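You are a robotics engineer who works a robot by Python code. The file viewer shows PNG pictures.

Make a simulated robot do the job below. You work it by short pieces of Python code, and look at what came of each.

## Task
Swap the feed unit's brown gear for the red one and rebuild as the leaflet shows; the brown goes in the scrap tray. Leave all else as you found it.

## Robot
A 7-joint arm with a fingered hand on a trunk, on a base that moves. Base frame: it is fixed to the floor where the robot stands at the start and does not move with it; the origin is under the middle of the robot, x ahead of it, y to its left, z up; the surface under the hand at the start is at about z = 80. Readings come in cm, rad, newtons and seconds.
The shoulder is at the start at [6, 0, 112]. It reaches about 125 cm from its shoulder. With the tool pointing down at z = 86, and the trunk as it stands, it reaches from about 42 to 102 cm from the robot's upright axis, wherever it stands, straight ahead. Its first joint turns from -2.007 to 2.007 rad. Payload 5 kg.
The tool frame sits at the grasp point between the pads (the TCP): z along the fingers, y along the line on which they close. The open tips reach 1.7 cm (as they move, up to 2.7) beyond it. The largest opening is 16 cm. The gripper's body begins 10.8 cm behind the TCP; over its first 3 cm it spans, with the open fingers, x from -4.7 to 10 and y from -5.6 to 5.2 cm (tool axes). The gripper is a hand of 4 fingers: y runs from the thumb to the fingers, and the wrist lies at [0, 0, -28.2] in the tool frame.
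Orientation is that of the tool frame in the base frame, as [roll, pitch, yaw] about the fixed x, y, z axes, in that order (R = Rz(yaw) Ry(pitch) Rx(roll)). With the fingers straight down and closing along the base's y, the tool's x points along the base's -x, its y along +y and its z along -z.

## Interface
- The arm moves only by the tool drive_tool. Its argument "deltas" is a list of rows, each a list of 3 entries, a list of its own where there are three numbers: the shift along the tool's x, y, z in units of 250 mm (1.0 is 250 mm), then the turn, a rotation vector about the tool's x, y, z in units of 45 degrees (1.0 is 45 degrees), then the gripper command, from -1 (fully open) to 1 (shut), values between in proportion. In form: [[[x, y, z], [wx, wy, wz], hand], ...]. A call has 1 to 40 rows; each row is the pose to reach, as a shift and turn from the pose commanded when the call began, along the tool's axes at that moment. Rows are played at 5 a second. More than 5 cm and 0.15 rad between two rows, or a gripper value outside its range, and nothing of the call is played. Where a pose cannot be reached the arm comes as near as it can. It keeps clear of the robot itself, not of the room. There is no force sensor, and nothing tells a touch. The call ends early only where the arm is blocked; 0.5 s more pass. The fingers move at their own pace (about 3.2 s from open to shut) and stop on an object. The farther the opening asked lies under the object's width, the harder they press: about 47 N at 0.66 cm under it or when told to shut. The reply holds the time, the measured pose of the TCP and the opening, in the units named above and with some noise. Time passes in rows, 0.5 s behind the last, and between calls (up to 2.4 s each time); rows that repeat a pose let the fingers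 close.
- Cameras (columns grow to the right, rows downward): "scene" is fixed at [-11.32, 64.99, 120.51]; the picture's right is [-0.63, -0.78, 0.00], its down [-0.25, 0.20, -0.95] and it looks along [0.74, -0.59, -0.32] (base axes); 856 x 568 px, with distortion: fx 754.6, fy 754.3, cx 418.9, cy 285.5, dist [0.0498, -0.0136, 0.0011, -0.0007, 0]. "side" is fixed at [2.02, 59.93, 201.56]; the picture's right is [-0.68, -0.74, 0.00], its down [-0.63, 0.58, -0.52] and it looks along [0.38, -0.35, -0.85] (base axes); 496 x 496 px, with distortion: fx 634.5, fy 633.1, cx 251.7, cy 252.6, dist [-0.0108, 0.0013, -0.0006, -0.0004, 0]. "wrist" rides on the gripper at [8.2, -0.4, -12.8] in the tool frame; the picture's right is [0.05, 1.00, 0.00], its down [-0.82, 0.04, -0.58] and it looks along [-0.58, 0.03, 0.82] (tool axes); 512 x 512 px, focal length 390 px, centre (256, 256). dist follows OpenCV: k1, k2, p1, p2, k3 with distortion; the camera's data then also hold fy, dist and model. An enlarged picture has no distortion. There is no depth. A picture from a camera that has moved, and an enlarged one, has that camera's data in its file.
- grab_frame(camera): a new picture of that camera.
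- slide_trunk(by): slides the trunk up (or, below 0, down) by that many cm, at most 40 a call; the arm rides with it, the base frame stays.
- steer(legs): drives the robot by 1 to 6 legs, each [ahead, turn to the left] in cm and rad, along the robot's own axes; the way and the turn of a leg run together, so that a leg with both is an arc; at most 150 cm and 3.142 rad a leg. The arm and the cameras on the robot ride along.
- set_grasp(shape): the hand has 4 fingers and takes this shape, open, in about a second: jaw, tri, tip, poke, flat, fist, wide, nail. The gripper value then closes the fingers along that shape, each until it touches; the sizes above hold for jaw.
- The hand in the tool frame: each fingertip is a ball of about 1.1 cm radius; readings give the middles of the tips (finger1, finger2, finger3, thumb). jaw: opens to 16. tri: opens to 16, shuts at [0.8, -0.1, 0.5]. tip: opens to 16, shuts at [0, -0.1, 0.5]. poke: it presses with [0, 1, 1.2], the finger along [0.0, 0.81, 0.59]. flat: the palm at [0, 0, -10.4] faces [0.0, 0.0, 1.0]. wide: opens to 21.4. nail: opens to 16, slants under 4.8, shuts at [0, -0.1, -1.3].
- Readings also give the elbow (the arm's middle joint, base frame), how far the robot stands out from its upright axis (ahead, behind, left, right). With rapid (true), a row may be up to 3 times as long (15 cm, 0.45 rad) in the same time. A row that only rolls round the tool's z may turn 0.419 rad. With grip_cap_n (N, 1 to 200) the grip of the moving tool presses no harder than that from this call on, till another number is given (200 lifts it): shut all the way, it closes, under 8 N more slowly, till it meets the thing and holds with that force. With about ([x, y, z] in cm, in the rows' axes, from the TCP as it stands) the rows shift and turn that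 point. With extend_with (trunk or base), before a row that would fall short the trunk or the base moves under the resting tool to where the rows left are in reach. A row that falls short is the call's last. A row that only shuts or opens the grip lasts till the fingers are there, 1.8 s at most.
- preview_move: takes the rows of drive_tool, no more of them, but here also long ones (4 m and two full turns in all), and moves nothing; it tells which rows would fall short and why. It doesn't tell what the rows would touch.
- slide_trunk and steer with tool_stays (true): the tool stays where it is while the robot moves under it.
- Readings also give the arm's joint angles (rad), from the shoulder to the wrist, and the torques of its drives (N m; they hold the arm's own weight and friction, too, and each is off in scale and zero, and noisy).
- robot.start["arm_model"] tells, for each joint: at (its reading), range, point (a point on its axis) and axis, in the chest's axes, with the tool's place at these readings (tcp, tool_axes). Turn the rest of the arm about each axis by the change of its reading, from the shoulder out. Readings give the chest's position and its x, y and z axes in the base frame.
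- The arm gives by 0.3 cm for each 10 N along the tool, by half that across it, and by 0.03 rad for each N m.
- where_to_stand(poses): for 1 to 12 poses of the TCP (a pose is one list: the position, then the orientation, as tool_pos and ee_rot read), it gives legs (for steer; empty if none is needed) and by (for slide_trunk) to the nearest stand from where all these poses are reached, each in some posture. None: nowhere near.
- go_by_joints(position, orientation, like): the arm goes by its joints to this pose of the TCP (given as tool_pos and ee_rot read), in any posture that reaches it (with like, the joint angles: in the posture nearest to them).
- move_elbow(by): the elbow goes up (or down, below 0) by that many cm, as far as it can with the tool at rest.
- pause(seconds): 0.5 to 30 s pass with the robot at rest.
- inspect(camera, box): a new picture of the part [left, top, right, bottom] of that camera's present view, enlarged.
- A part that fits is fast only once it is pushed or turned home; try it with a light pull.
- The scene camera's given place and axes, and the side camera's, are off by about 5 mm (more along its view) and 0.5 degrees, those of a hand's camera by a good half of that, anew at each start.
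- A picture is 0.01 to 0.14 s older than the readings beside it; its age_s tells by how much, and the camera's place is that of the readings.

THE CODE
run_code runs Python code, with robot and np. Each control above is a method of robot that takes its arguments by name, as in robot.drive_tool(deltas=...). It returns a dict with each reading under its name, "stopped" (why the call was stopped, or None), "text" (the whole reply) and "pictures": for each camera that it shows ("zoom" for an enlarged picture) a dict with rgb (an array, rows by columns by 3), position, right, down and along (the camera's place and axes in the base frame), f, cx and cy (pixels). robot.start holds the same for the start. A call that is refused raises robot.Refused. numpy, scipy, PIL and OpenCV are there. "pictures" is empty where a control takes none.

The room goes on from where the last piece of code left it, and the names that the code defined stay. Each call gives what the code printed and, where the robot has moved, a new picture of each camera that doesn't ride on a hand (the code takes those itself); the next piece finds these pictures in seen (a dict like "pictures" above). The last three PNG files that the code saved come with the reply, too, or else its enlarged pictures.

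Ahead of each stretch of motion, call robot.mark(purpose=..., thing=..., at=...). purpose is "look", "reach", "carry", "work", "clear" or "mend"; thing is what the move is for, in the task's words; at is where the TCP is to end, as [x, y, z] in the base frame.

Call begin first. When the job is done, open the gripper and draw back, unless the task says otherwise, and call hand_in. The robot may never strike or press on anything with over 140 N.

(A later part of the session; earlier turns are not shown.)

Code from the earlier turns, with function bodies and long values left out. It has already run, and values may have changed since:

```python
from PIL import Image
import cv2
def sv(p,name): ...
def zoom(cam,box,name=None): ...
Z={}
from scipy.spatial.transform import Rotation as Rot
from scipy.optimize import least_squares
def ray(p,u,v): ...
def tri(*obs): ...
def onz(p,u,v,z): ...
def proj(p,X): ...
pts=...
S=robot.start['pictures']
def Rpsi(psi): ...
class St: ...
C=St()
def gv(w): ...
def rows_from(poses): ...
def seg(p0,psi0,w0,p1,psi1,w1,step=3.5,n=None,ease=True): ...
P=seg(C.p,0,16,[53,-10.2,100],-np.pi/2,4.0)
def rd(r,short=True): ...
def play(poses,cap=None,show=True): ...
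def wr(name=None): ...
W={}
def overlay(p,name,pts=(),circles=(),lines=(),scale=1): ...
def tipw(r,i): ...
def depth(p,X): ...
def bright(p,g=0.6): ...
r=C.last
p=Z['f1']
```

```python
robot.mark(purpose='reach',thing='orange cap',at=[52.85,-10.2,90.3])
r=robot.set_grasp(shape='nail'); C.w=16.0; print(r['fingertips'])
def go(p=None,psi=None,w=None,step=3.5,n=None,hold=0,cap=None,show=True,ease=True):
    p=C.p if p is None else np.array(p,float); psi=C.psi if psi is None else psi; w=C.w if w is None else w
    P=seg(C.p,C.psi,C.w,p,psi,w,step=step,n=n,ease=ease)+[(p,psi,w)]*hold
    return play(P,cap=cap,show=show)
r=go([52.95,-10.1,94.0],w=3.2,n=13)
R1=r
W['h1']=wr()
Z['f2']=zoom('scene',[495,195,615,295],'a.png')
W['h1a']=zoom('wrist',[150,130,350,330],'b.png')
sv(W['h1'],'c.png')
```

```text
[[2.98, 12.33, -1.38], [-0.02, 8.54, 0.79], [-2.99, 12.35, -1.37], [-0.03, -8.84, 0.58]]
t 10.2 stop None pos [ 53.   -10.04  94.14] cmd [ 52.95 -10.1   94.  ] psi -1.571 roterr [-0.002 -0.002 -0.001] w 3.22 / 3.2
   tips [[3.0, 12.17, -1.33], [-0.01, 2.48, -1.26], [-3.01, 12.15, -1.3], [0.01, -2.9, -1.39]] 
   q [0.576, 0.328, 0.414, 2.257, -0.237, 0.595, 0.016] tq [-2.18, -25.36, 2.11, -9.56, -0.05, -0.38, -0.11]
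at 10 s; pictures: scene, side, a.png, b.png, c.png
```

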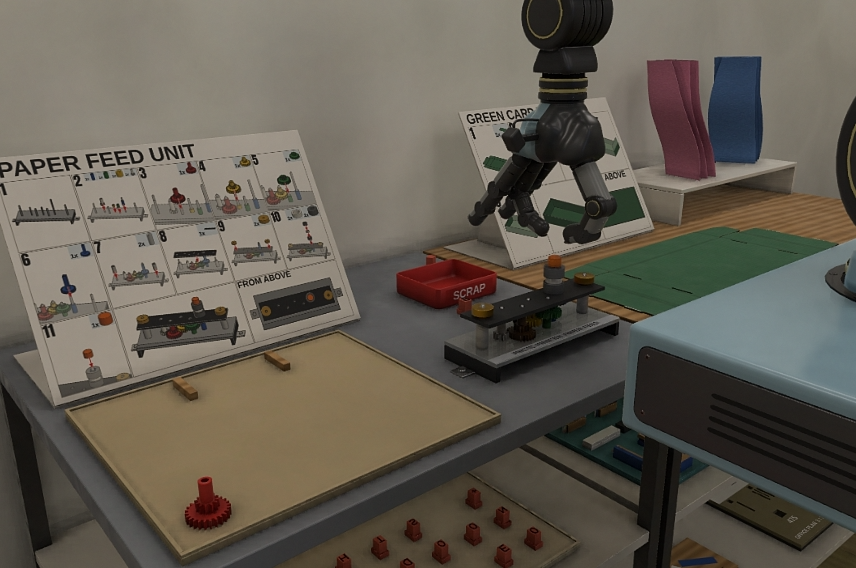

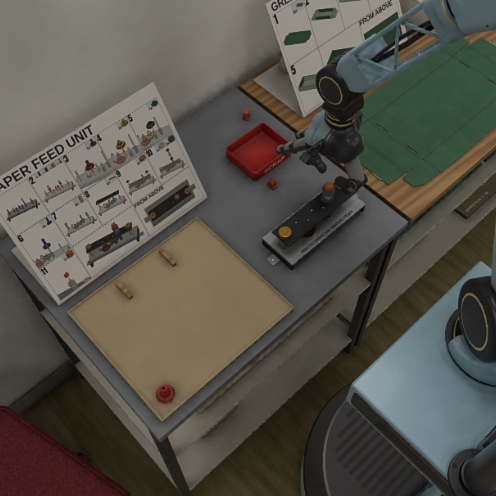

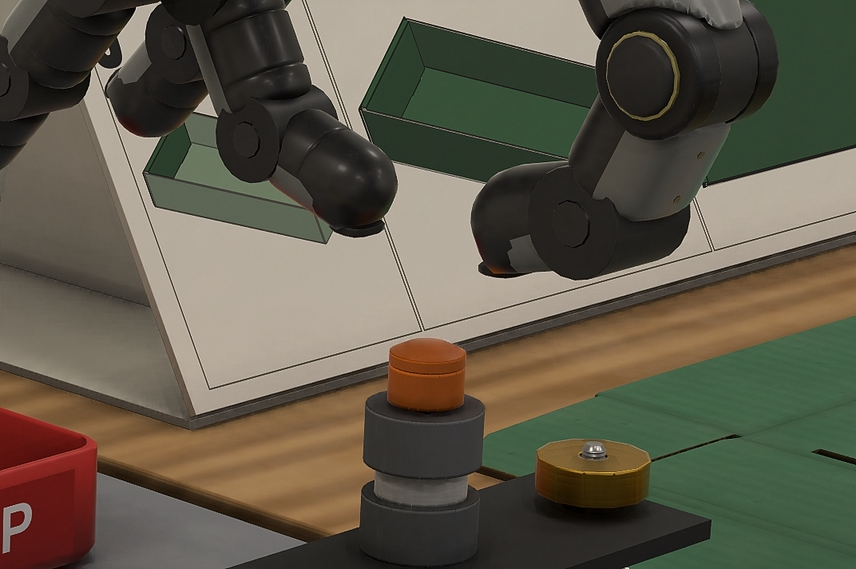

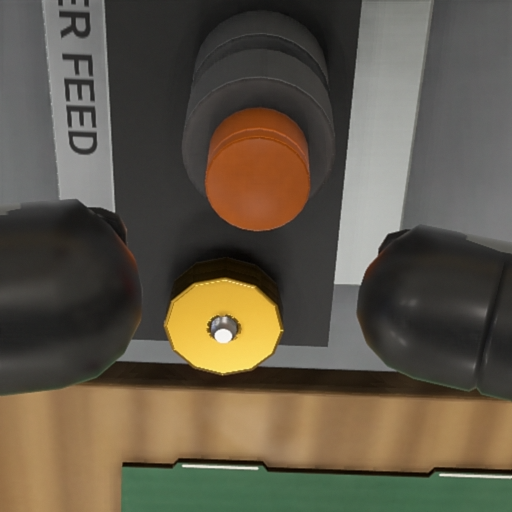

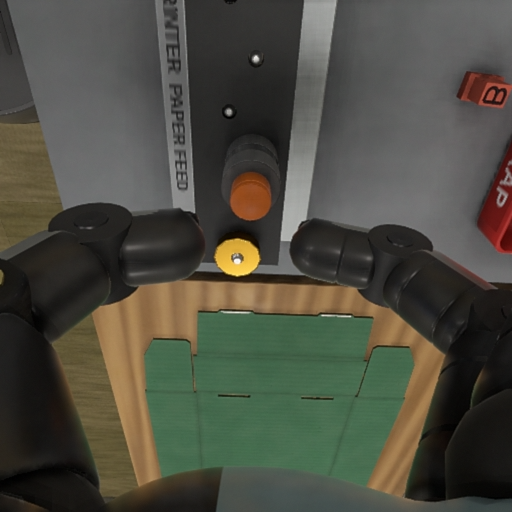

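```python
def wzoom(X,half=43,cam='wrist',base=None):
    base=base or robot.grab_frame(camera=cam)['pictures'][cam]
    u,v=proj(base,X); H,Wd=np.asarray(base['rgb']).shape[:2]
    hx=half*Wd/H
    u=np.clip(u,hx,Wd-hx); v=np.clip(v,half,H-half)
    return zoom(cam,[int(round(u-hx)),int(round(v-half)),int(round(u-hx))+int(2*hx),int(round(v-half))+int(2*half)])
def montage(ps,name,cols=2):
    ims=[np.asarray(p['rgb'] if isinstance(p,dict) else p).astype(np.uint8) for p in ps]
    h=max(i.shape[0] for i in ims); w=max(i.shape[1] for i in ims); rows=(len(ims)+cols-1)//cols
    M=np.zeros((h*rows,w*cols,3),np.uint8)
    for k,i in enumerate(ims): M[(k//cols)*h:(k//cols)*h+i.shape[0],(k%cols)*w:(k%cols)*w+i.shape[1]]=i
    Image.fromarray(M).save(name)
W['h1p']=zoom('wrist',[200,40,286,126],'a.png')
W['h1n']=zoom('wrist',[198,190,284,276],'b.png')
p=W['h1a']
r=R1
overlay(bright(p),'c.png',pts=[proj(p,tipw(r,i)) for i in (1,3)],circles=[(proj(p,tipw(r,i)),rr*p['f']/depth(p,tipw(r,i))) for i,rr in ((1,1.1),(3,1.3))],scale=2)
for i in (1,3): print(proj(p,tipw(r,i)),proj(Z['f2'],tipw(r,i)),p['f']/depth(p,tipw(r,i)),Z['f2']['f']/depth(Z['f2'],tipw(r,i)))
```

```text
[455.489 328.968] [346.54  169.139] 71.06379252092965 42.09485623189918
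[ 69.762 316.487] [522.175 209.321] 72.51175586668255 43.82157297684345
at 10 s; pictures: a.png, b.png, c.png
```

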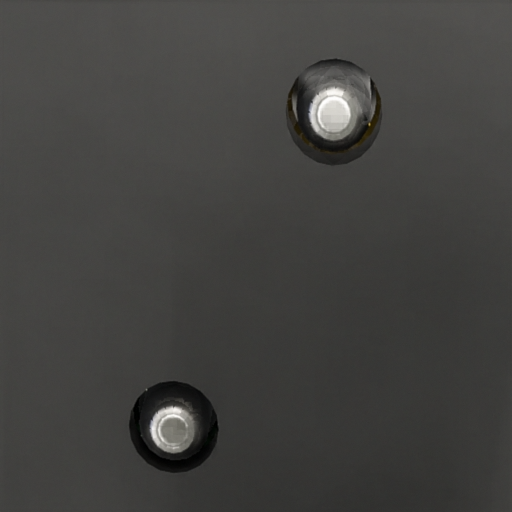

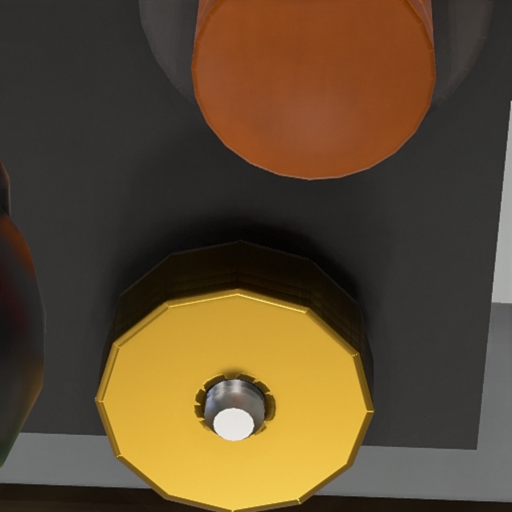

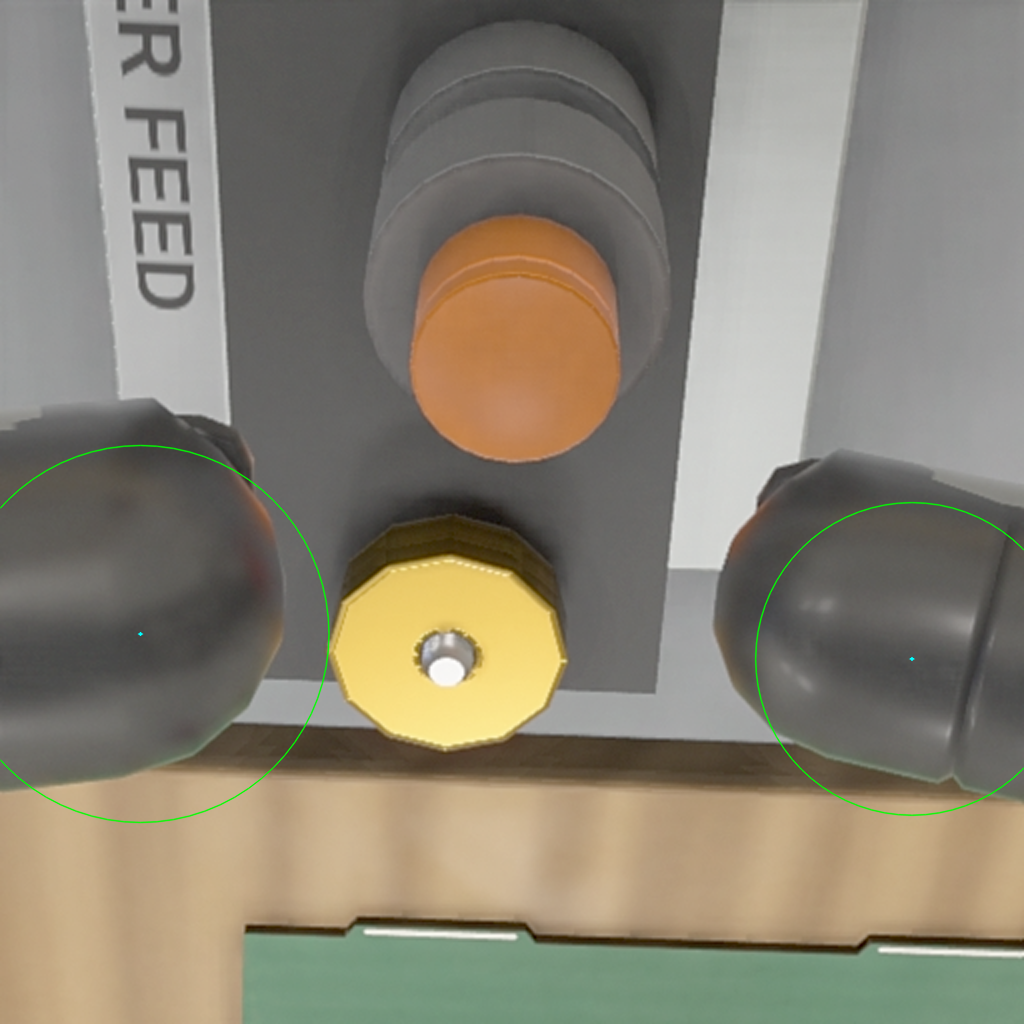

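```python
def toolT(r): return np.array(r['tool_pos'],float),Rot.from_euler('xyz',r['ee_rot']).as_matrix()
def camR(p):
    M=np.array([p['right'],p['down'],p['along']],float).T
    u,s,vt=np.linalg.svd(M); return u@vt
R0r=C.log[0][3]
# nominal mount
Ms=[];ts=[]
for p,r in [(robot.start['pictures']['wrist'],robot.start),(W['h0'],R0r),(W['h1'],R1)]:
    t,R=toolT(r); Ms.append(R.T@camR(p)); ts.append(R.T@(p['position']-t))
print(np.array(ts)); Mn=Rot.from_matrix(np.array(Ms)).mean().as_matrix(); tn=np.mean(ts,0); print(Mn)
VIEWS={'v0':R0r,'v1':R1}
OBS=[] # (cam, view, intrinsics, name, u, v, sigma)
def intr(p): return (p['f'],p['cx'],p['cy'])
def ob(cam,view,p,name,u,v,s=1.5): OBS.append((cam,view,intr(p),name,u,v,s))
for k,(a,b) in pts.items():
    if k in('matcorner',): continue
    s=3 if k=='cap' else 1.5
    ob('scene',None,a[0],k,a[1],a[2],s); ob('side',None,b[0],k,b[1],b[2],s)
ob('wrist','v0',W['h0a'],'nutR',203,421,1); ob('wrist','v0',W['h0a'],'cap',245,202,2)
ob('wrist','v0',W['h0b'],'yellow',278,143,1); ob('wrist','v0',W['h0b'],'green',198,303,1)
ob('wrist','v0',W['h0a'],'plateNR',80,438,1); ob('wrist','v0',W['h0a'],'plateFR',329,447,1); ob('wrist','v0',W['h0a'],'baseFR',409,393,1)
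ob('side',None,Z['t2'],'plateFR',290,71)
ob('wrist','v1',W['h1p'],'yellow',333,116,1); ob('wrist','v1',W['h1p'],'green',173,431,1)
ob('wrist','v1',W['h1n'],'nutR',234,424,1); ob('wrist','v1',W['h1n'],'plateFR',477,449,1); ob('wrist','v1',W['h1a'],'cap',258,183,2)
ob('wrist','v0',W['h0t'],'tip3',285,245,14); ob('wrist','v0',W['h0f'],'tip1',200,228,14)
ob('wrist','v1',W['h1a'],'tip3',50,295,8); ob('wrist','v1',W['h1a'],'tip1',437,306,8)
ob('scene','v0',Z['f1'],'tip1',265,296,5); ob('scene','v0',Z['f1'],'tip3',507,343,7);ob('scene','v0',Z['f1'],'tip2',68,128,5)
ob('scene','v1',Z['f2'],'tip1',350,181,5); ob('scene','v1',Z['f2'],'tip3',527,218,7)
SAMEZ=[('white','brown','yellow','green'),('nutL','nutR'),('plateNL','plateFL','plateNR','plateFR'),('baseNL','baseFL','baseNR','baseFR')]
FIX={c:(np.array(S[c]['position'],float),camR(S[c])) for c in('scene','side')}
PT={k:tri(*o)[0] for k,o in pts.items() if k!='matcorner'}; PT['plateFR']=np.array([55,-17.3,86.4]); PT['baseFR']=np.array([57.2,-18.2,82.2])
EXTRA=[]
def BA(verbose=True):
    global CAL,PT,VC
    names=sorted({o[3] for o in OBS if not o[3].startswith('tip')}); vs=sorted(VIEWS)
    x0=np.concatenate([np.zeros(18+6*len(vs))]+[PT[n] for n in names])
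    def unpack(x):
        cal={}
        for i,c in enumerate(('scene','side')):
            cal[c]=(FIX[c][0]+x[6*i:6*i+3],Rot.from_rotvec(x[6*i+3:6*i+6]).as_matrix()@FIX[c][1])
        cal['mount']=(tn+x[12:15],Rot.from_rotvec(x[15:18]).as_matrix()@Mn)
        vc={}
        for i,v in enumerate(vs):
            t,R=toolT(VIEWS[v]); d=x[18+6*i:24+6*i]; vc[v]=(t+d[:3],Rot.from_rotvec(d[3:]).as_matrix()@R)
        k=18+6*len(vs); P={n:x[k+3*i:k+3*i+3] for i,n in enumerate(names)}
        return cal,vc,P
    def res(x,det=False):
        cal,vc,P=unpack(x); o=[];dd=[]
        for cam,view,(f,cx,cy),name,u,v,s in OBS:
            X=vc[view][0]+vc[view][1]@np.array(VIEWS[view]['fingertips'][int(name[3])]) if name.startswith('tip') else P[name]
            if cam=='wrist': t,R=vc[view]; c=t+R@cal['mount'][0]; M=R@cal['mount'][1]
            else: c,M=cal[cam]
            q=M.T@(X-c); e=np.array([cx+f*q[0]/q[2]-u,cy+f*q[1]/q[2]-v]); o+=list(e/s); dd.append((cam,view,name,e,s))
        if det: return dd
        o+=list(x[0:3]/0.5)+list(x[3:6]/0.008)+list(x[6:9]/0.5)+list(x[9:12]/0.008)+list(x[12:15]/0.25)+list(x[15:18]/0.005)
        for i in range(len(vs)): o+=list(x[18+6*i:21+6*i]/0.06)+list(x[21+6*i:24+6*i]/0.002)
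        for g in SAMEZ:
            g=[n for n in g if n in P]
            for n in g[1:]: o.append((P[n][2]-P[g[0]][2])/0.015)
        for fn in EXTRA: o+=list(fn(P))
        return np.array(o)
    sol=least_squares(res,x0,loss='soft_l1',x_scale='jac')
    CAL,VC,P=unpack(sol.x); PT.update(P)
    if verbose:
        print('cost',sol.cost,'scene',sol.x[:6],'side',sol.x[6:12],'mount',sol.x[12:18])
        for i,v in enumerate(vs): print(v,sol.x[18+6*i:24+6*i])
        for n in names: print(n,PT[n])
        for d in res(sol.x,True):
            if np.abs(d[3]).max()>1.8*d[4]: print('big',d)
BA()
```

```text
[[  8.254  -0.505 -12.816]
 [  8.154  -0.356 -12.897]
 [  8.034  -0.536 -12.667]]
[[ 0.052 -0.815 -0.576]
 [ 0.999  0.042  0.03 ]
 [-0.    -0.577  0.817]]
cost 8.97183194469621 scene [-0.058 -0.162  0.226  0.007 -0.006 -0.001] side [-0.007 -0.09  -0.098 -0.001  0.001 -0.   ] mount [-0.339  0.146 -0.083 -0.     0.001 -0.   ]
v0 [ 0.038  0.041  0.079 -0.001 -0.001 -0.   ]
v1 [-0.036 -0.035 -0.087  0.001  0.     0.   ]
baseFL [56.949  5.787 82.482]
baseFR [ 57.049 -18.019  82.483]
baseNL [47.373  5.743 82.483]
baseNR [ 47.569 -18.164  82.481]
brown [51.547 -2.789 86.836]
cap [ 52.845 -10.162  91.665]
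green [51.606 -7.716 86.833]
nutL [52.2    3.645 88.303]
nutR [ 52.272 -15.833  88.304]
plateFL [54.798  5.014 86.665]
plateFR [ 54.89  -17.227  86.667]
plateNL [49.614  4.984 86.667]
plateNR [ 49.694 -17.256  86.671]
red [43.771 44.09  84.427]
white [52.819 -0.324 86.835]
yellow [52.827 -5.258 86.834]
at 10 s; pictures: none, as the robot has not moved
```

```python
tn=np.array([8.2,-0.4,-12.8])
def view_of(p,r):
    R=camR(p)@Mn.T; t=np.array(p['position'])-R@tn
    d={k:v for k,v in r.items() if k!='pictures'}; d['tool_pos']=t; d['ee_rot']=Rot.from_matrix(R).as_euler('xyz'); return d
VIEWS={'v0':view_of(W['h0'],R0r),'v1':view_of(W['h1'],R1)}
for v in VIEWS: print(VIEWS[v]['tool_pos'],VIEWS[v]['ee_rot'])
BA()
def cal(p,cam,view=None):
    q=dict(p)
    if cam=='wrist':
        if view is not None: t,R=VC[view] if isinstance(view,str) else view
        else: R=camR(p)@Mn.T; t=np.array(p['position'])-R@tn
        c=t+R@CAL['mount'][0]; M=R@CAL['mount'][1]
    else: c,M=CAL[cam]
    q['position']=c;q['right'],q['down'],q['along']=M.T; return q
def circ(p,c,r,n=48,R=None):
    a=np.linspace(0,2*np.pi,n+1); R=np.eye(3) if R is None else R
    return [proj(p,np.array(c)+R@np.array([r*np.cos(t),r*np.sin(t),0])) for t in a]
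p=cal(Z['f2'],'scene')
def zat(p,u,v,xy):
    o,d=ray(p,u,v); s=((np.array(xy)-o[:2])@d[:2])/(d[:2]@d[:2]); return (o+s*d)[2]
ax=np.array([52.84,-10.19]); o,d=ray(p,425,450); h=d[:2]/np.linalg.norm(d[:2])
for nm,u,v,rr in [('cap top',427,367,.9),('cap bot',427,412,.9),('rol2 top',425,424,1.4),('rol2 bot',423,479,1.4),('sp bot',421,509,1.1),('rol1 top',421,513,1.4),('rol1 bot',419,567,1.4)]:
    print(nm,zat(p,u,v,ax-h*rr))
print('nut',zat(p,592,473,PT['nutR'][:2]-h*1.38),zat(p,592,508,PT['nutR'][:2]-h*1.38))
im=np.asarray(bright(Z['f2'])['rgb'])[320:569,340:680]
Image.fromarray(cv2.resize(im,None,fx=3,fy=3,interpolation=cv2.INTER_CUBIC)).save('a.png')
```

```text
[ 52.948 -10.38   99.959] [3.139 0.005 1.568]
[ 52.861 -10.221  94.017] [3.141 0.003 1.571]
cost 6.994064395390797 scene [-0.105 -0.143  0.262  0.006 -0.006 -0.001] side [-0.047 -0.004  0.005 -0.002  0.001 -0.001] mount [-0.354  0.103 -0.109  0.001  0.    -0.001]
v0 [-0.042  0.005 -0.014 -0.     0.     0.   ]
v1 [ 0.047 -0.003  0.011  0.001 -0.    -0.   ]
baseFL [56.9    5.662 82.464]
baseFR [ 57.002 -18.207  82.464]
baseNL [47.318  5.621 82.464]
baseNR [ 47.507 -18.333  82.463]
brown [51.492 -2.922 86.826]
cap [ 52.799 -10.299  91.657]
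green [51.55  -7.856 86.823]
nutL [52.153  3.519 88.288]
nutR [ 52.221 -15.998  88.289]
plateFL [54.749  4.892 86.652]
plateFR [ 54.843 -17.393  86.654]
plateNL [49.56   4.864 86.655]
plateNR [ 49.632 -17.431  86.659]
red [43.719 44.028 84.415]
white [52.765 -0.453 86.824]
yellow [52.772 -5.394 86.824]
cap top 91.54541424807618
cap bot 90.44359158899515
rol2 top 90.3026040262654
rol2 bot 88.9475057293509
sp bot 88.10196839732365
rol1 top 88.10299442778752
rol1 bot 86.75384005168166
nut 87.99138683644102 87.09738054614232
at 10 s; pictures: a.png
```

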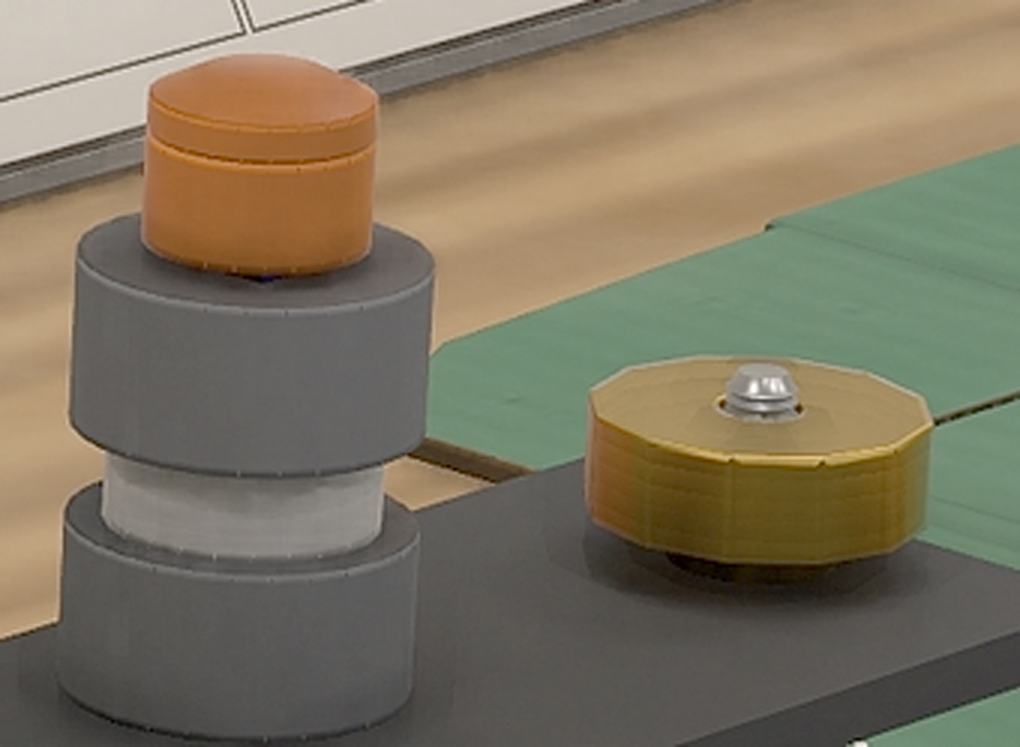

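```python
t,R=VC['v1']
f_=t+R@np.array(R1['fingertips'][1]); t_=t+R@np.array(R1['fingertips'][3]); print(t,f_,t_)
print('finger nail',zat(p,358,237,f_[:2]+np.array([-0.3,0])-h*0.55),'thumb nail',zat(p,505,277,t_[:2]+np.array([0.5,0])-h*0.6))
im=np.asarray(bright(Z['f2'],0.5)['rgb'])[90:310,260:640]
Image.fromarray(cv2.resize(im,None,fx=3,fy=3,interpolation=cv2.INTER_CUBIC)).save('a.png')
pw=cal(W['h1a'],'wrist','v1')
overlay(bright(pw),'b.png',lines=[circ(pw,[52.8,-10.3,91.55],0.9),circ(pw,[52.8,-10.3,90.3],1.4),circ(pw,[52.8,-10.3,86.68],1.4),circ(pw,[*PT['nutR'][:2],87.99],1.4)],scale=2)
```

```text
[ 52.908 -10.224  94.027] [ 55.386 -10.233  95.291] [ 50.006 -10.208  95.413]
finger nail 94.13025083238466 thumb nail 94.13344109605754
at 10 s; pictures: a.png, b.png
```

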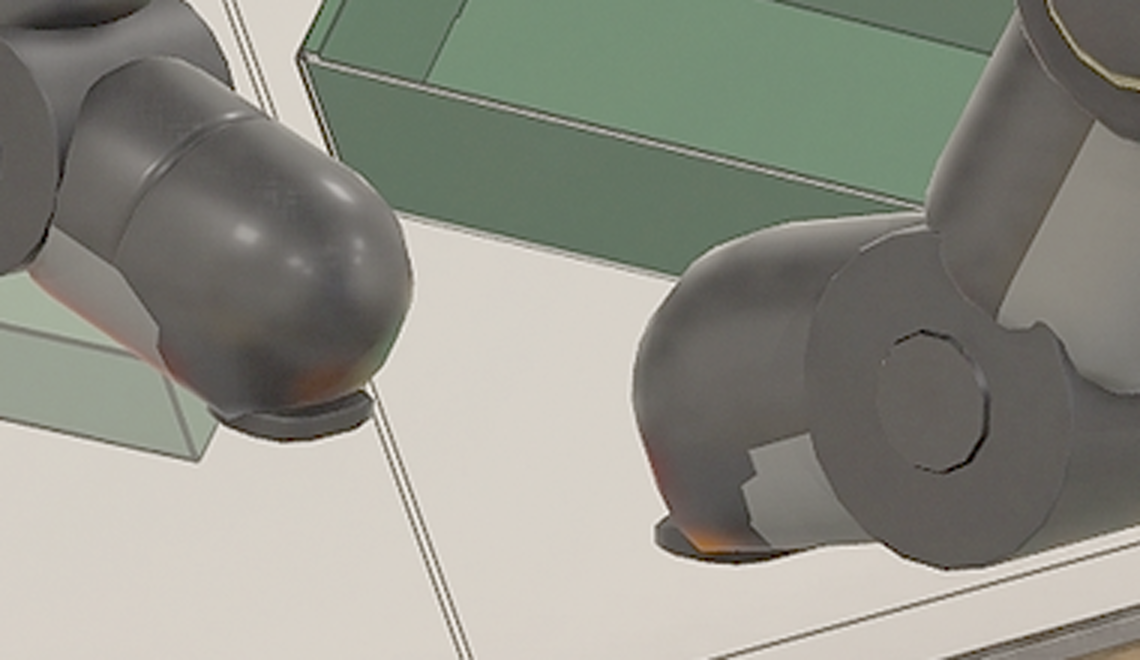

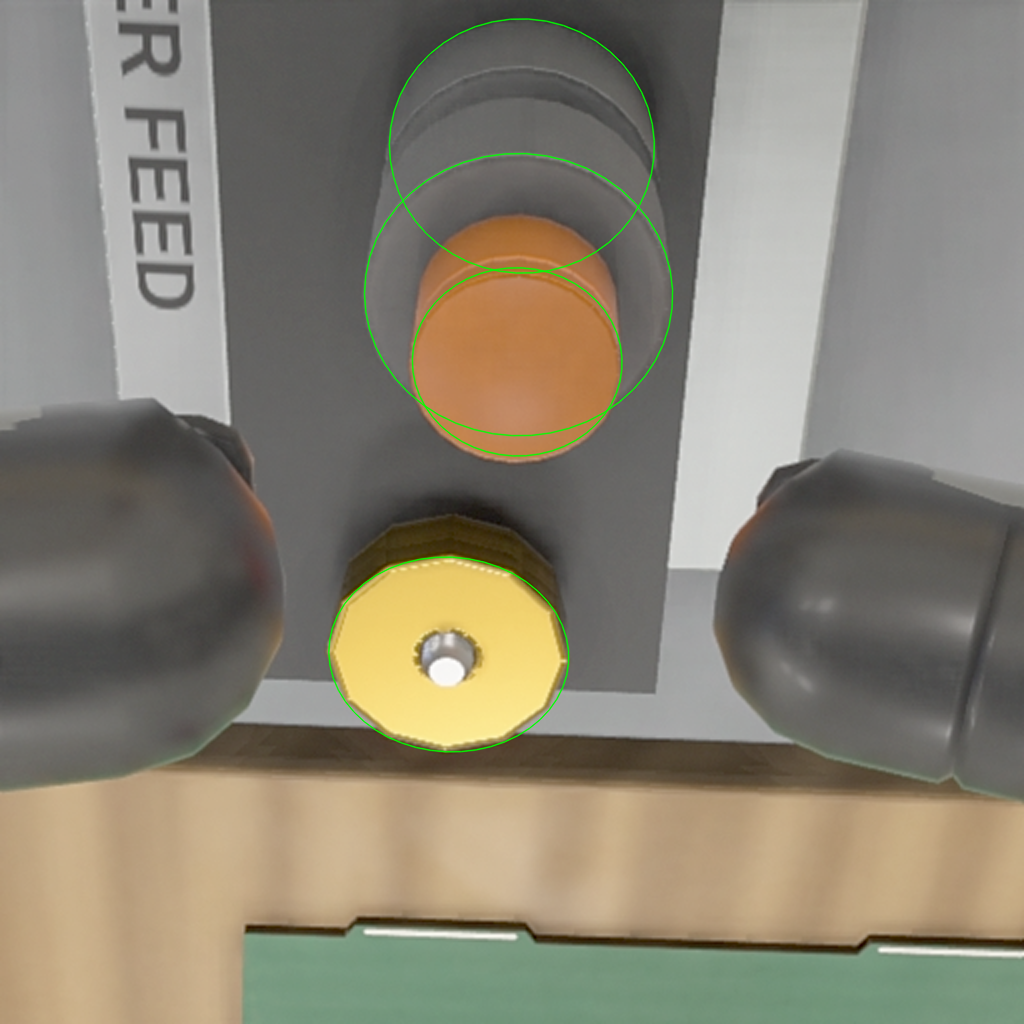

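```python
def tcp_now(p=None):
    p=p or wr(); R=camR(p)@Mn.T; return np.array(p['position'])-R@tn,R
def intool(p,u,v,ztool):
    # point of a wrist pixel in the tool frame at a given tool z
    c,M=CAL['mount']; d=M@np.array([(u-p['cx'])/p['f'],(v-p['cy'])/p['f'],1]); return c+d*(ztool-c[2])/d[2]
print(intool(W['h1a'],249.5,301,-1.33))
C.p=np.array([52.89,-10.23,94.0])
def look(X,wn='a.png',sn='b.png',half=60,g=0.7,shalf=47):
    b=wr(); t,R=tcp_now(b); print('tcp(cam)',t,'diff',t-C.p)
    pw=wzoom(X,half,'wrist',cal(b,'wrist')); psn=wzoom(X,shalf,'scene',cal(S['scene'],'scene'))
    if wn: sv(bright(pw,g),wn)
    if sn: sv(bright(psn,g),sn)
    return cal(pw,'wrist'),cal(psn,'scene')
r=go([52.89,-10.31,90.3],step=1.0)
r=go(w=0,n=1,hold=2,cap=20)
pw,psn=look([52.8,-10.3,91])
```

```text
[ 0.028 -0.193 -1.33 ]
t 11.6 stop None pos [ 52.92 -10.16  90.39] cmd [ 52.89 -10.31  90.3 ] psi -1.571 roterr [-0.002  0.001 -0.001] w 3.24 / 3.2
   tips [[3.05, 12.52, -1.47], [-0.02, 2.71, -1.15], [-3.02, 12.51, -1.45], [0.01, -2.9, -1.39]] 
   q [0.536, 0.396, 0.368, 2.271, -0.291, 0.517, 0.063] tq [-1.97, -27.18, 1.26, -7.79, -0.17, -0.32, 0.09]
t 13.9 stop None pos [ 52.96 -10.16  90.38] cmd [ 52.89 -10.31  90.3 ] psi -1.571 roterr [-0.002 -0.002 -0.001] w 1.14 / 0
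   tips [[2.99, 10.29, 0.05], [0.11, 1.48, -1.22], [-3.02, 10.31, 0.17], [-0.04, -2.07, -1.46]] 
   q [0.534, 0.396, 0.368, 2.271, -0.293, 0.515, 0.063] tq [-0.6, -26.46, 1.56, -7.32, -0.3, 0.14, -0.09]
tcp(cam) [ 53.06  -10.224  90.125] diff [ 0.17   0.086 -0.175]
at 14 s; pictures: scene, side, a.png, b.png
```

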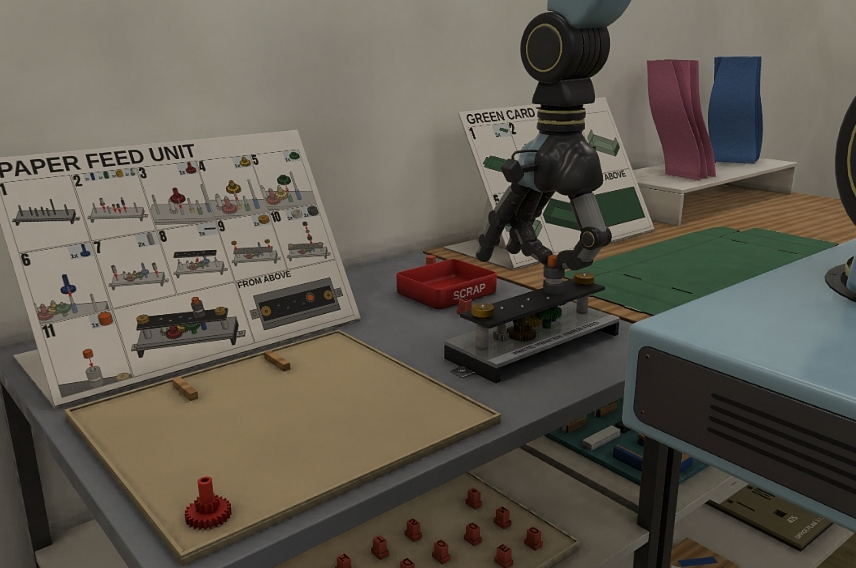

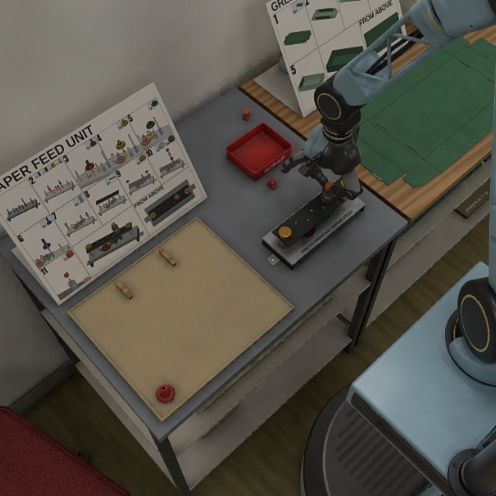

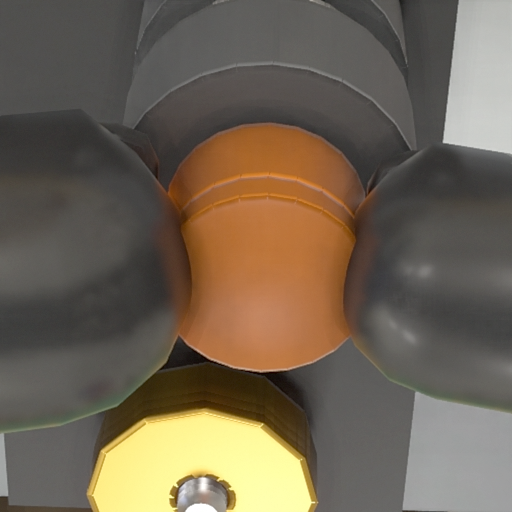

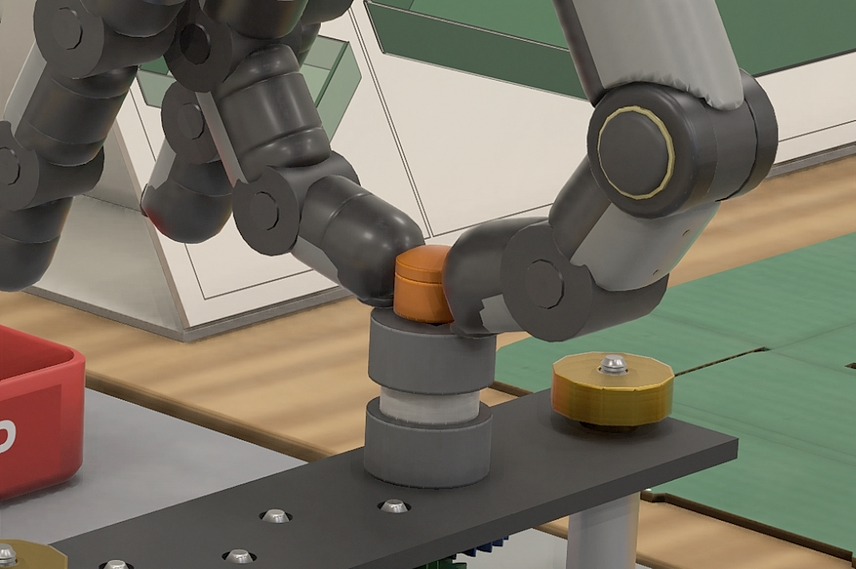

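```python
G={}
G['cap']=(C.p.copy(),C.psi)
robot.mark(purpose='work',thing='orange cap',at=[52.89,-10.31,92.5])
r=go([52.89,-10.31,92.5],step=0.5)
pw,psn=look([52.8,-10.3,92])
```

```text
t 15.5 stop None pos [ 52.75 -10.24  92.39] cmd [ 52.89 -10.31  92.5 ] psi -1.571 roterr [-0.002 -0.002  0.001] w 1.08 / 0.0
   tips [[3.06, 9.77, 0.42], [0.11, 1.48, -1.22], [-3.03, 9.73, 0.46], [-0.04, -2.07, -1.46]] 
   q [0.557, 0.354, 0.391, 2.265, -0.258, 0.559, 0.03] tq [-1.04, -26.38, 2.54, -9.02, -0.05, -0.27, 0.08]
tcp(cam) [ 52.867 -10.281  92.508] diff [-0.023  0.029  0.008]
at 16 s; pictures: scene, side, a.png, b.png
```

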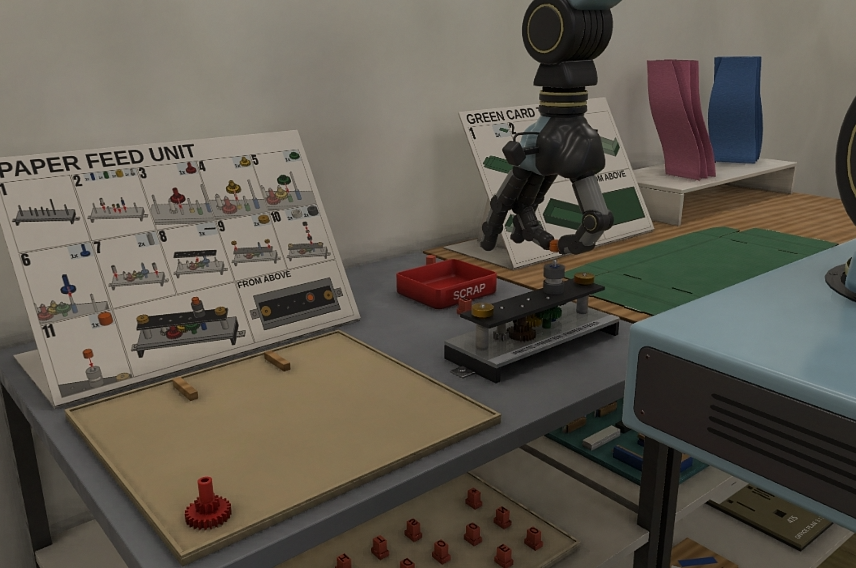

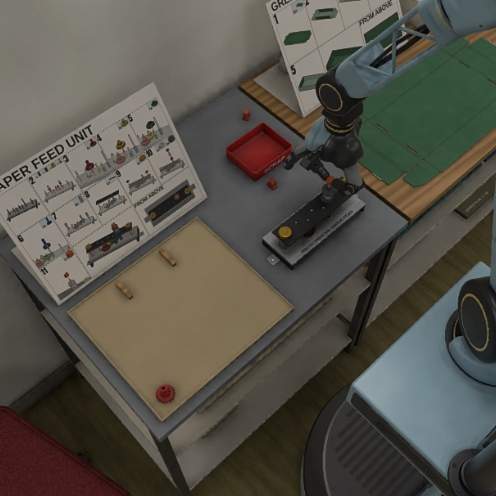

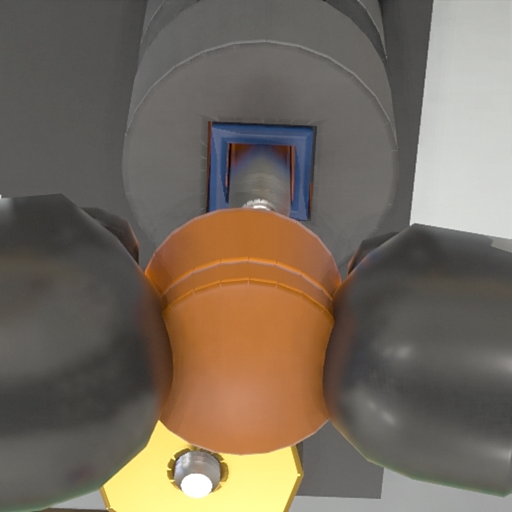

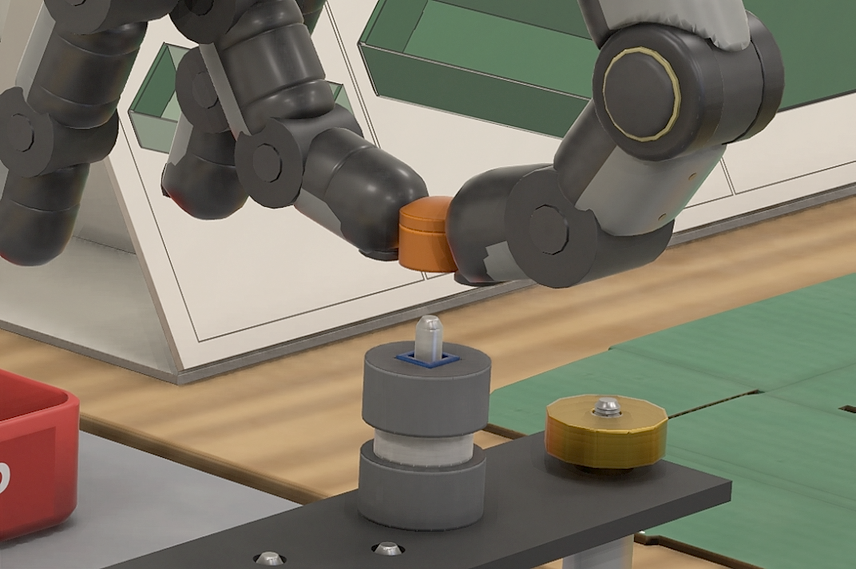

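```python
CAPW=pw; CAPS=psn
ob('scene',None,psn,'blue',429,319,1.5); PT['blue']=np.array([52.8,-10.3,91.3])
print('blue pin top z',zat(psn,429,319,[52.8,-10.3]))
s4=cal(Z['s4'],'scene'); t4=cal(Z['t4'],'side')
for a,b in [((170,391),(133,399)),((215,377),(152,386)),((175,431),(138,411)),((219,418),(156,398)),((699,226),(373,218)),((737,214),(392,205)),((701,265),(378,230)),((739,254),(395,217)),((75,305),(57,317)),((120,294),(76,304)),((591,155),(296,141)),((630,145),(315,128))]:
    print(*tri((s4,*a),(t4,*b)))
def path(ctrl,psi=None,w=None,step=4.0,wfrac=(0,1),pfrac=(0,1),n=None):
    # Bezier-like flowing path through rounded corners
    P=np.array([C.p]+[np.array(c,float) for c in ctrl])
    for _ in range(4):
        Q=[P[0]]
        for i in range(len(P)-1):
            a,b=P[i],P[i+1]
            if i>0: Q.append(0.75*a+0.25*b)
            if i<len(P)-2: Q.append(0.25*a+0.75*b)
        Q.append(P[-1]); P=np.array(Q)
    s=np.r_[0,np.cumsum(np.linalg.norm(np.diff(P,axis=0),axis=1))]
    psi=C.psi if psi is None else psi; w=C.w if w is None else w
    if n is None: n=int(np.ceil(max(1.5*s[-1]/step,1.5*abs(psi-C.psi)/0.145/(pfrac[1]-pfrac[0]),2)))
    o=[]
    def sm(t): t=np.clip(t,0,1); return t*t*(3-2*t)
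    for i in range(1,n+1):
        t=i/n; d=sm(t)*s[-1]
        o.append((np.array([np.interp(d,s,P[:,k]) for k in range(3)]),C.psi+(psi-C.psi)*sm((t-pfrac[0])/(pfrac[1]-pfrac[0])),C.w+(w-C.w)*np.clip((t-wfrac[0])/(wfrac[1]-wfrac[0]),0,1)))
    return o
robot.mark(purpose='carry',thing='orange cap',at=[50.5,38.5,80.7])
r=play(path([[52.6,0,93.5],[51,25,92],[50.5,38.5,88],[50.5,38.5,83.0]]))
pw,psn=look([50.4,38.5,82.5],half=110,shalf=75)
```

```text
blue pin top z 91.23849889559811
[65.388 36.508 81.654] [0.023, 0.023]
[65.312 35.613 81.701] [0.0, 0.0]
[65.285 36.528 80.812] [0.035, 0.035]
[65.254 35.643 80.816] [0.005, 0.005]
[65.371 24.559 81.73 ] [0.011, 0.011]
[65.311 23.642 81.767] [0.001, 0.001]
[65.302 24.55  80.831] [0.046, 0.046]
[65.308 23.638 80.813] [0.02, 0.02]
[70.247 36.519 81.756] [0.009, 0.009]
[70.22  35.591 81.727] [0.02, 0.02]
[70.271 24.565 81.752] [0.023, 0.023]
[70.244 23.604 81.734] [0.028, 0.028]
t 20.3 stop None pos [50.69 38.59 82.95] cmd [50.5 38.5 83. ] psi -1.571 roterr [0.003 0.001 0.001] w 1.08 / 0.0
   tips [[3.06, 9.77, 0.42], [0.11, 1.48, -1.22], [-3.03, 9.73, 0.46], [-0.04, -2.07, -1.46]] 
   q [-0.429, 0.667, 0.349, 2.007, -0.419, 0.534, 1.075] tq [-1.26, -36.92, 3.75, -9.14, -0.07, -0.28, 0.05]
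tcp(cam) [50.491 38.59  82.929] diff [-0.009  0.09  -0.071]
at 20 s; pictures: scene, side, a.png, b.png
```

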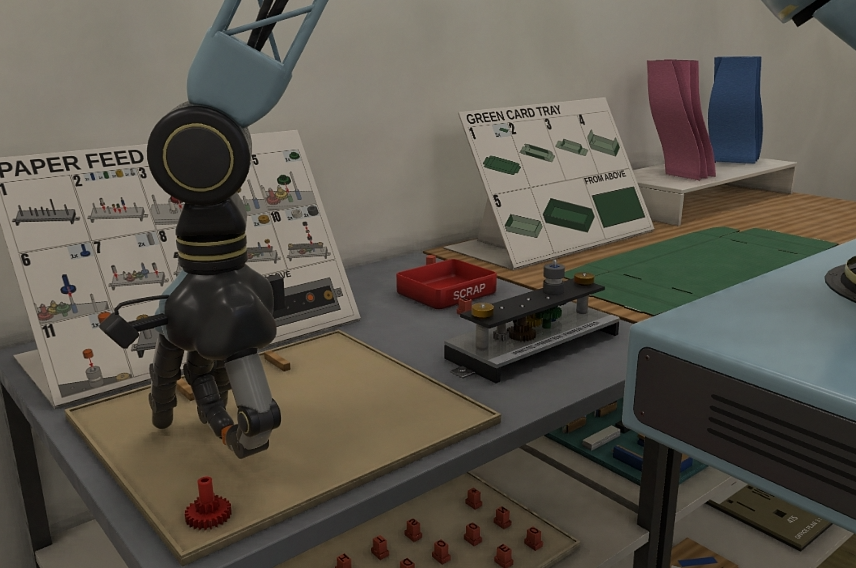

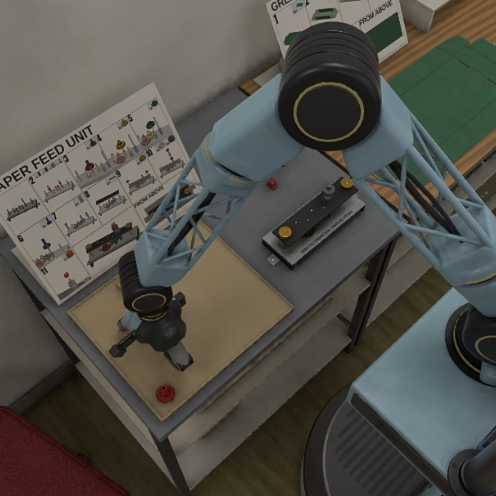

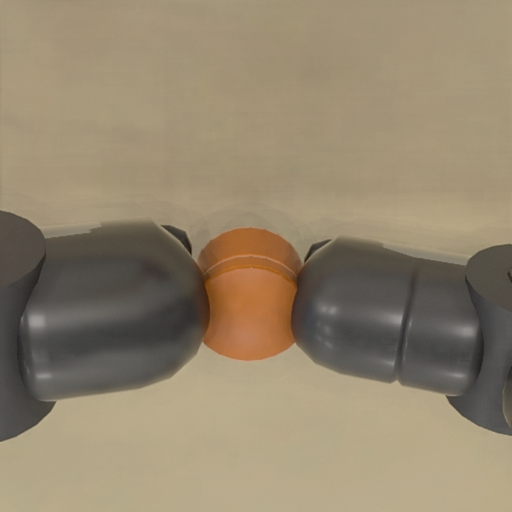

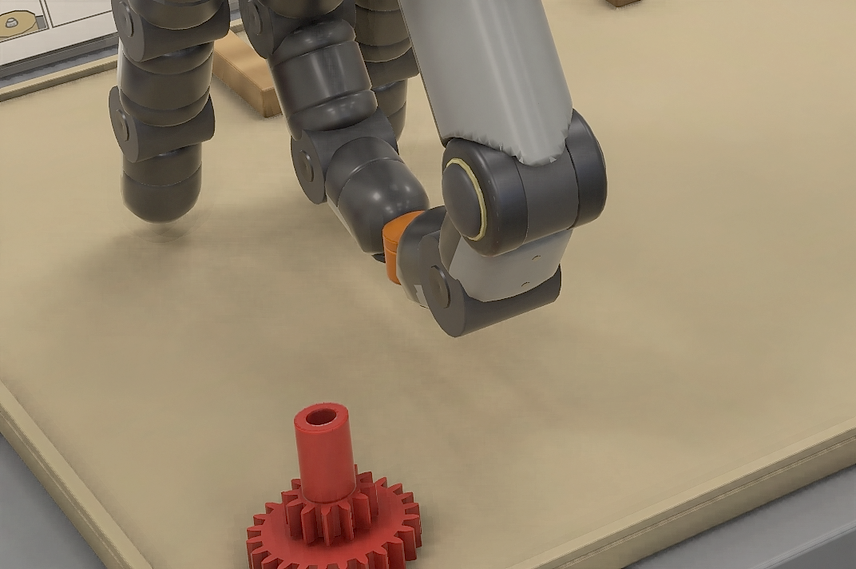

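```python
r=go([50.5,38.5,82.6],n=4,cap=5)
```

```text
t 21.6 stop None pos [50.54 38.63 82.58] cmd [50.5 38.5 82.6] psi -1.571 roterr [0.003 0.001 0.001] w 1.2 / 0.0
   tips [[3.01, 9.48, 0.37], [0.11, 1.48, -1.22], [-3.03, 9.52, 0.38], [0.06, -2.12, -1.33]] 
   q [-0.435, 0.674, 0.344, 2.007, -0.422, 0.527, 1.079] tq [-1.55, -36.79, 3.23, -8.31, -0.18, -0.36, 0.05]
at 22 s; pictures: scene, side
```

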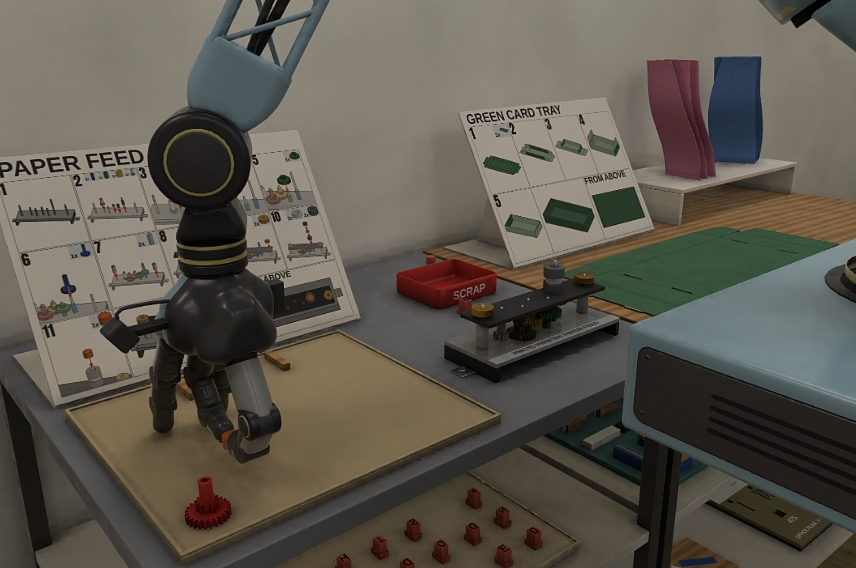

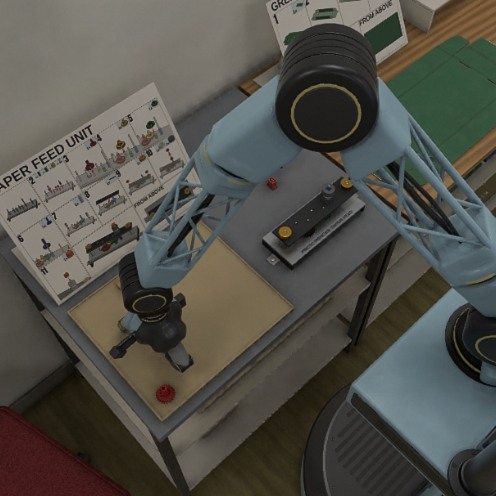

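```python
P=[(np.array([50.5,38.5,z]),C.psi,0.6) for z in np.linspace(82.55,82.1,5)]
r=play(P,cap=8)
pw,psn=look([53,38.5,82],half=110,shalf=75)
```

```text
t 22.9 stop None pos [50.59 38.62 82.14] cmd [50.5 38.5 82.1] psi -1.571 roterr [ 0.003 -0.002 -0.001] w 1.22 / 0.6
   tips [[3.01, 9.48, 0.37], [0.11, 1.48, -1.22], [-3.03, 9.52, 0.38], [0.04, -2.09, -1.43]] 
   q [-0.443, 0.679, 0.335, 2.009, -0.428, 0.518, 1.086] tq [-1.59, -35.18, 3.31, -7.43, -0.32, -0.44, -0.04]
tcp(cam) [50.495 38.58  82.128] diff [-0.005  0.08   0.028]
at 23 s; pictures: scene, side, a.png, b.png
```

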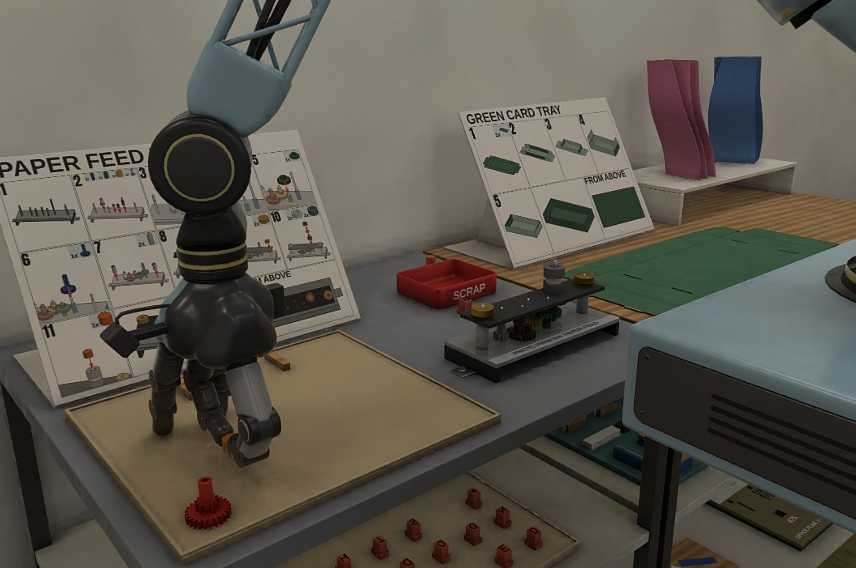

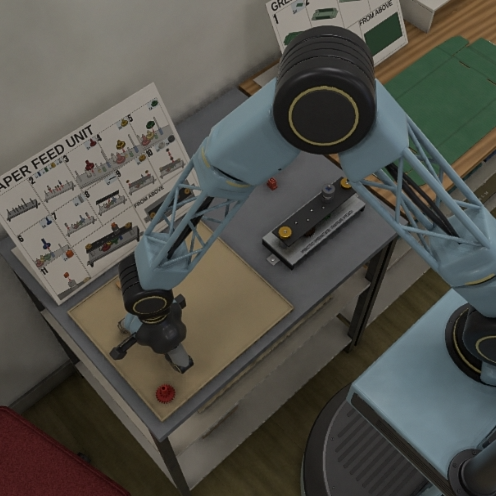

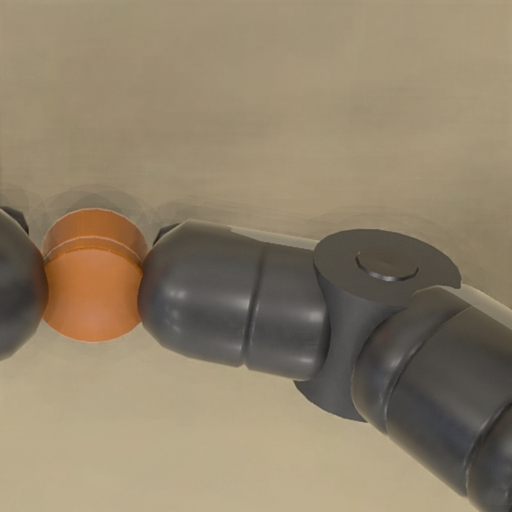

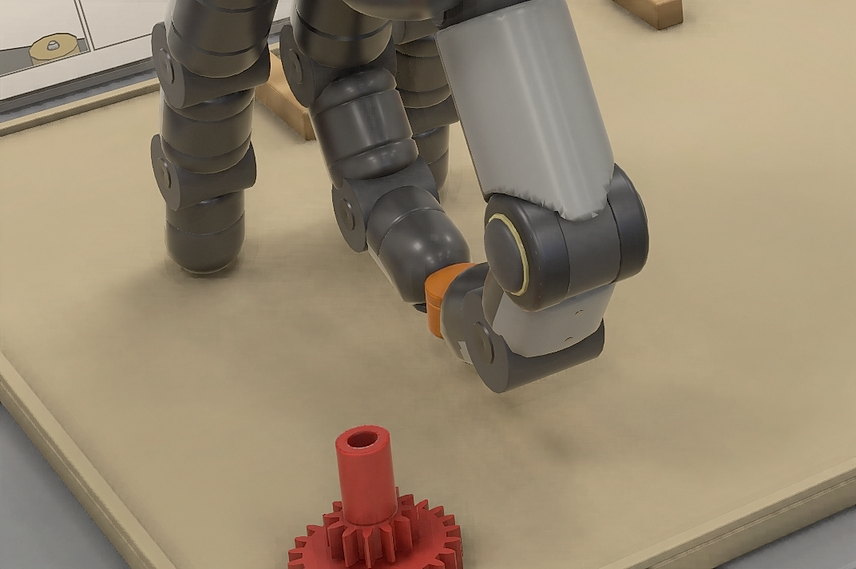

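```python
r=go([50.5,38.5,81.7],n=3,ease=False)
```

```text
t 23.8 stop None pos [50.56 38.75 81.93] cmd [50.5 38.5 81.7] psi -1.571 roterr [-0.001 -0.02   0.   ] w 1.22 / 0.6
   tips [[2.98, 9.63, 0.43], [0.11, 1.48, -1.22], [-2.98, 9.68, 0.4], [0.04, -2.09, -1.43]] 
   q [-0.452, 0.679, 0.333, 2.012, -0.461, 0.511, 1.119] tq [-1.08, -32.95, 2.44, -6.44, -0.17, -0.41, -0.03]
at 24 s; pictures: scene, side
```

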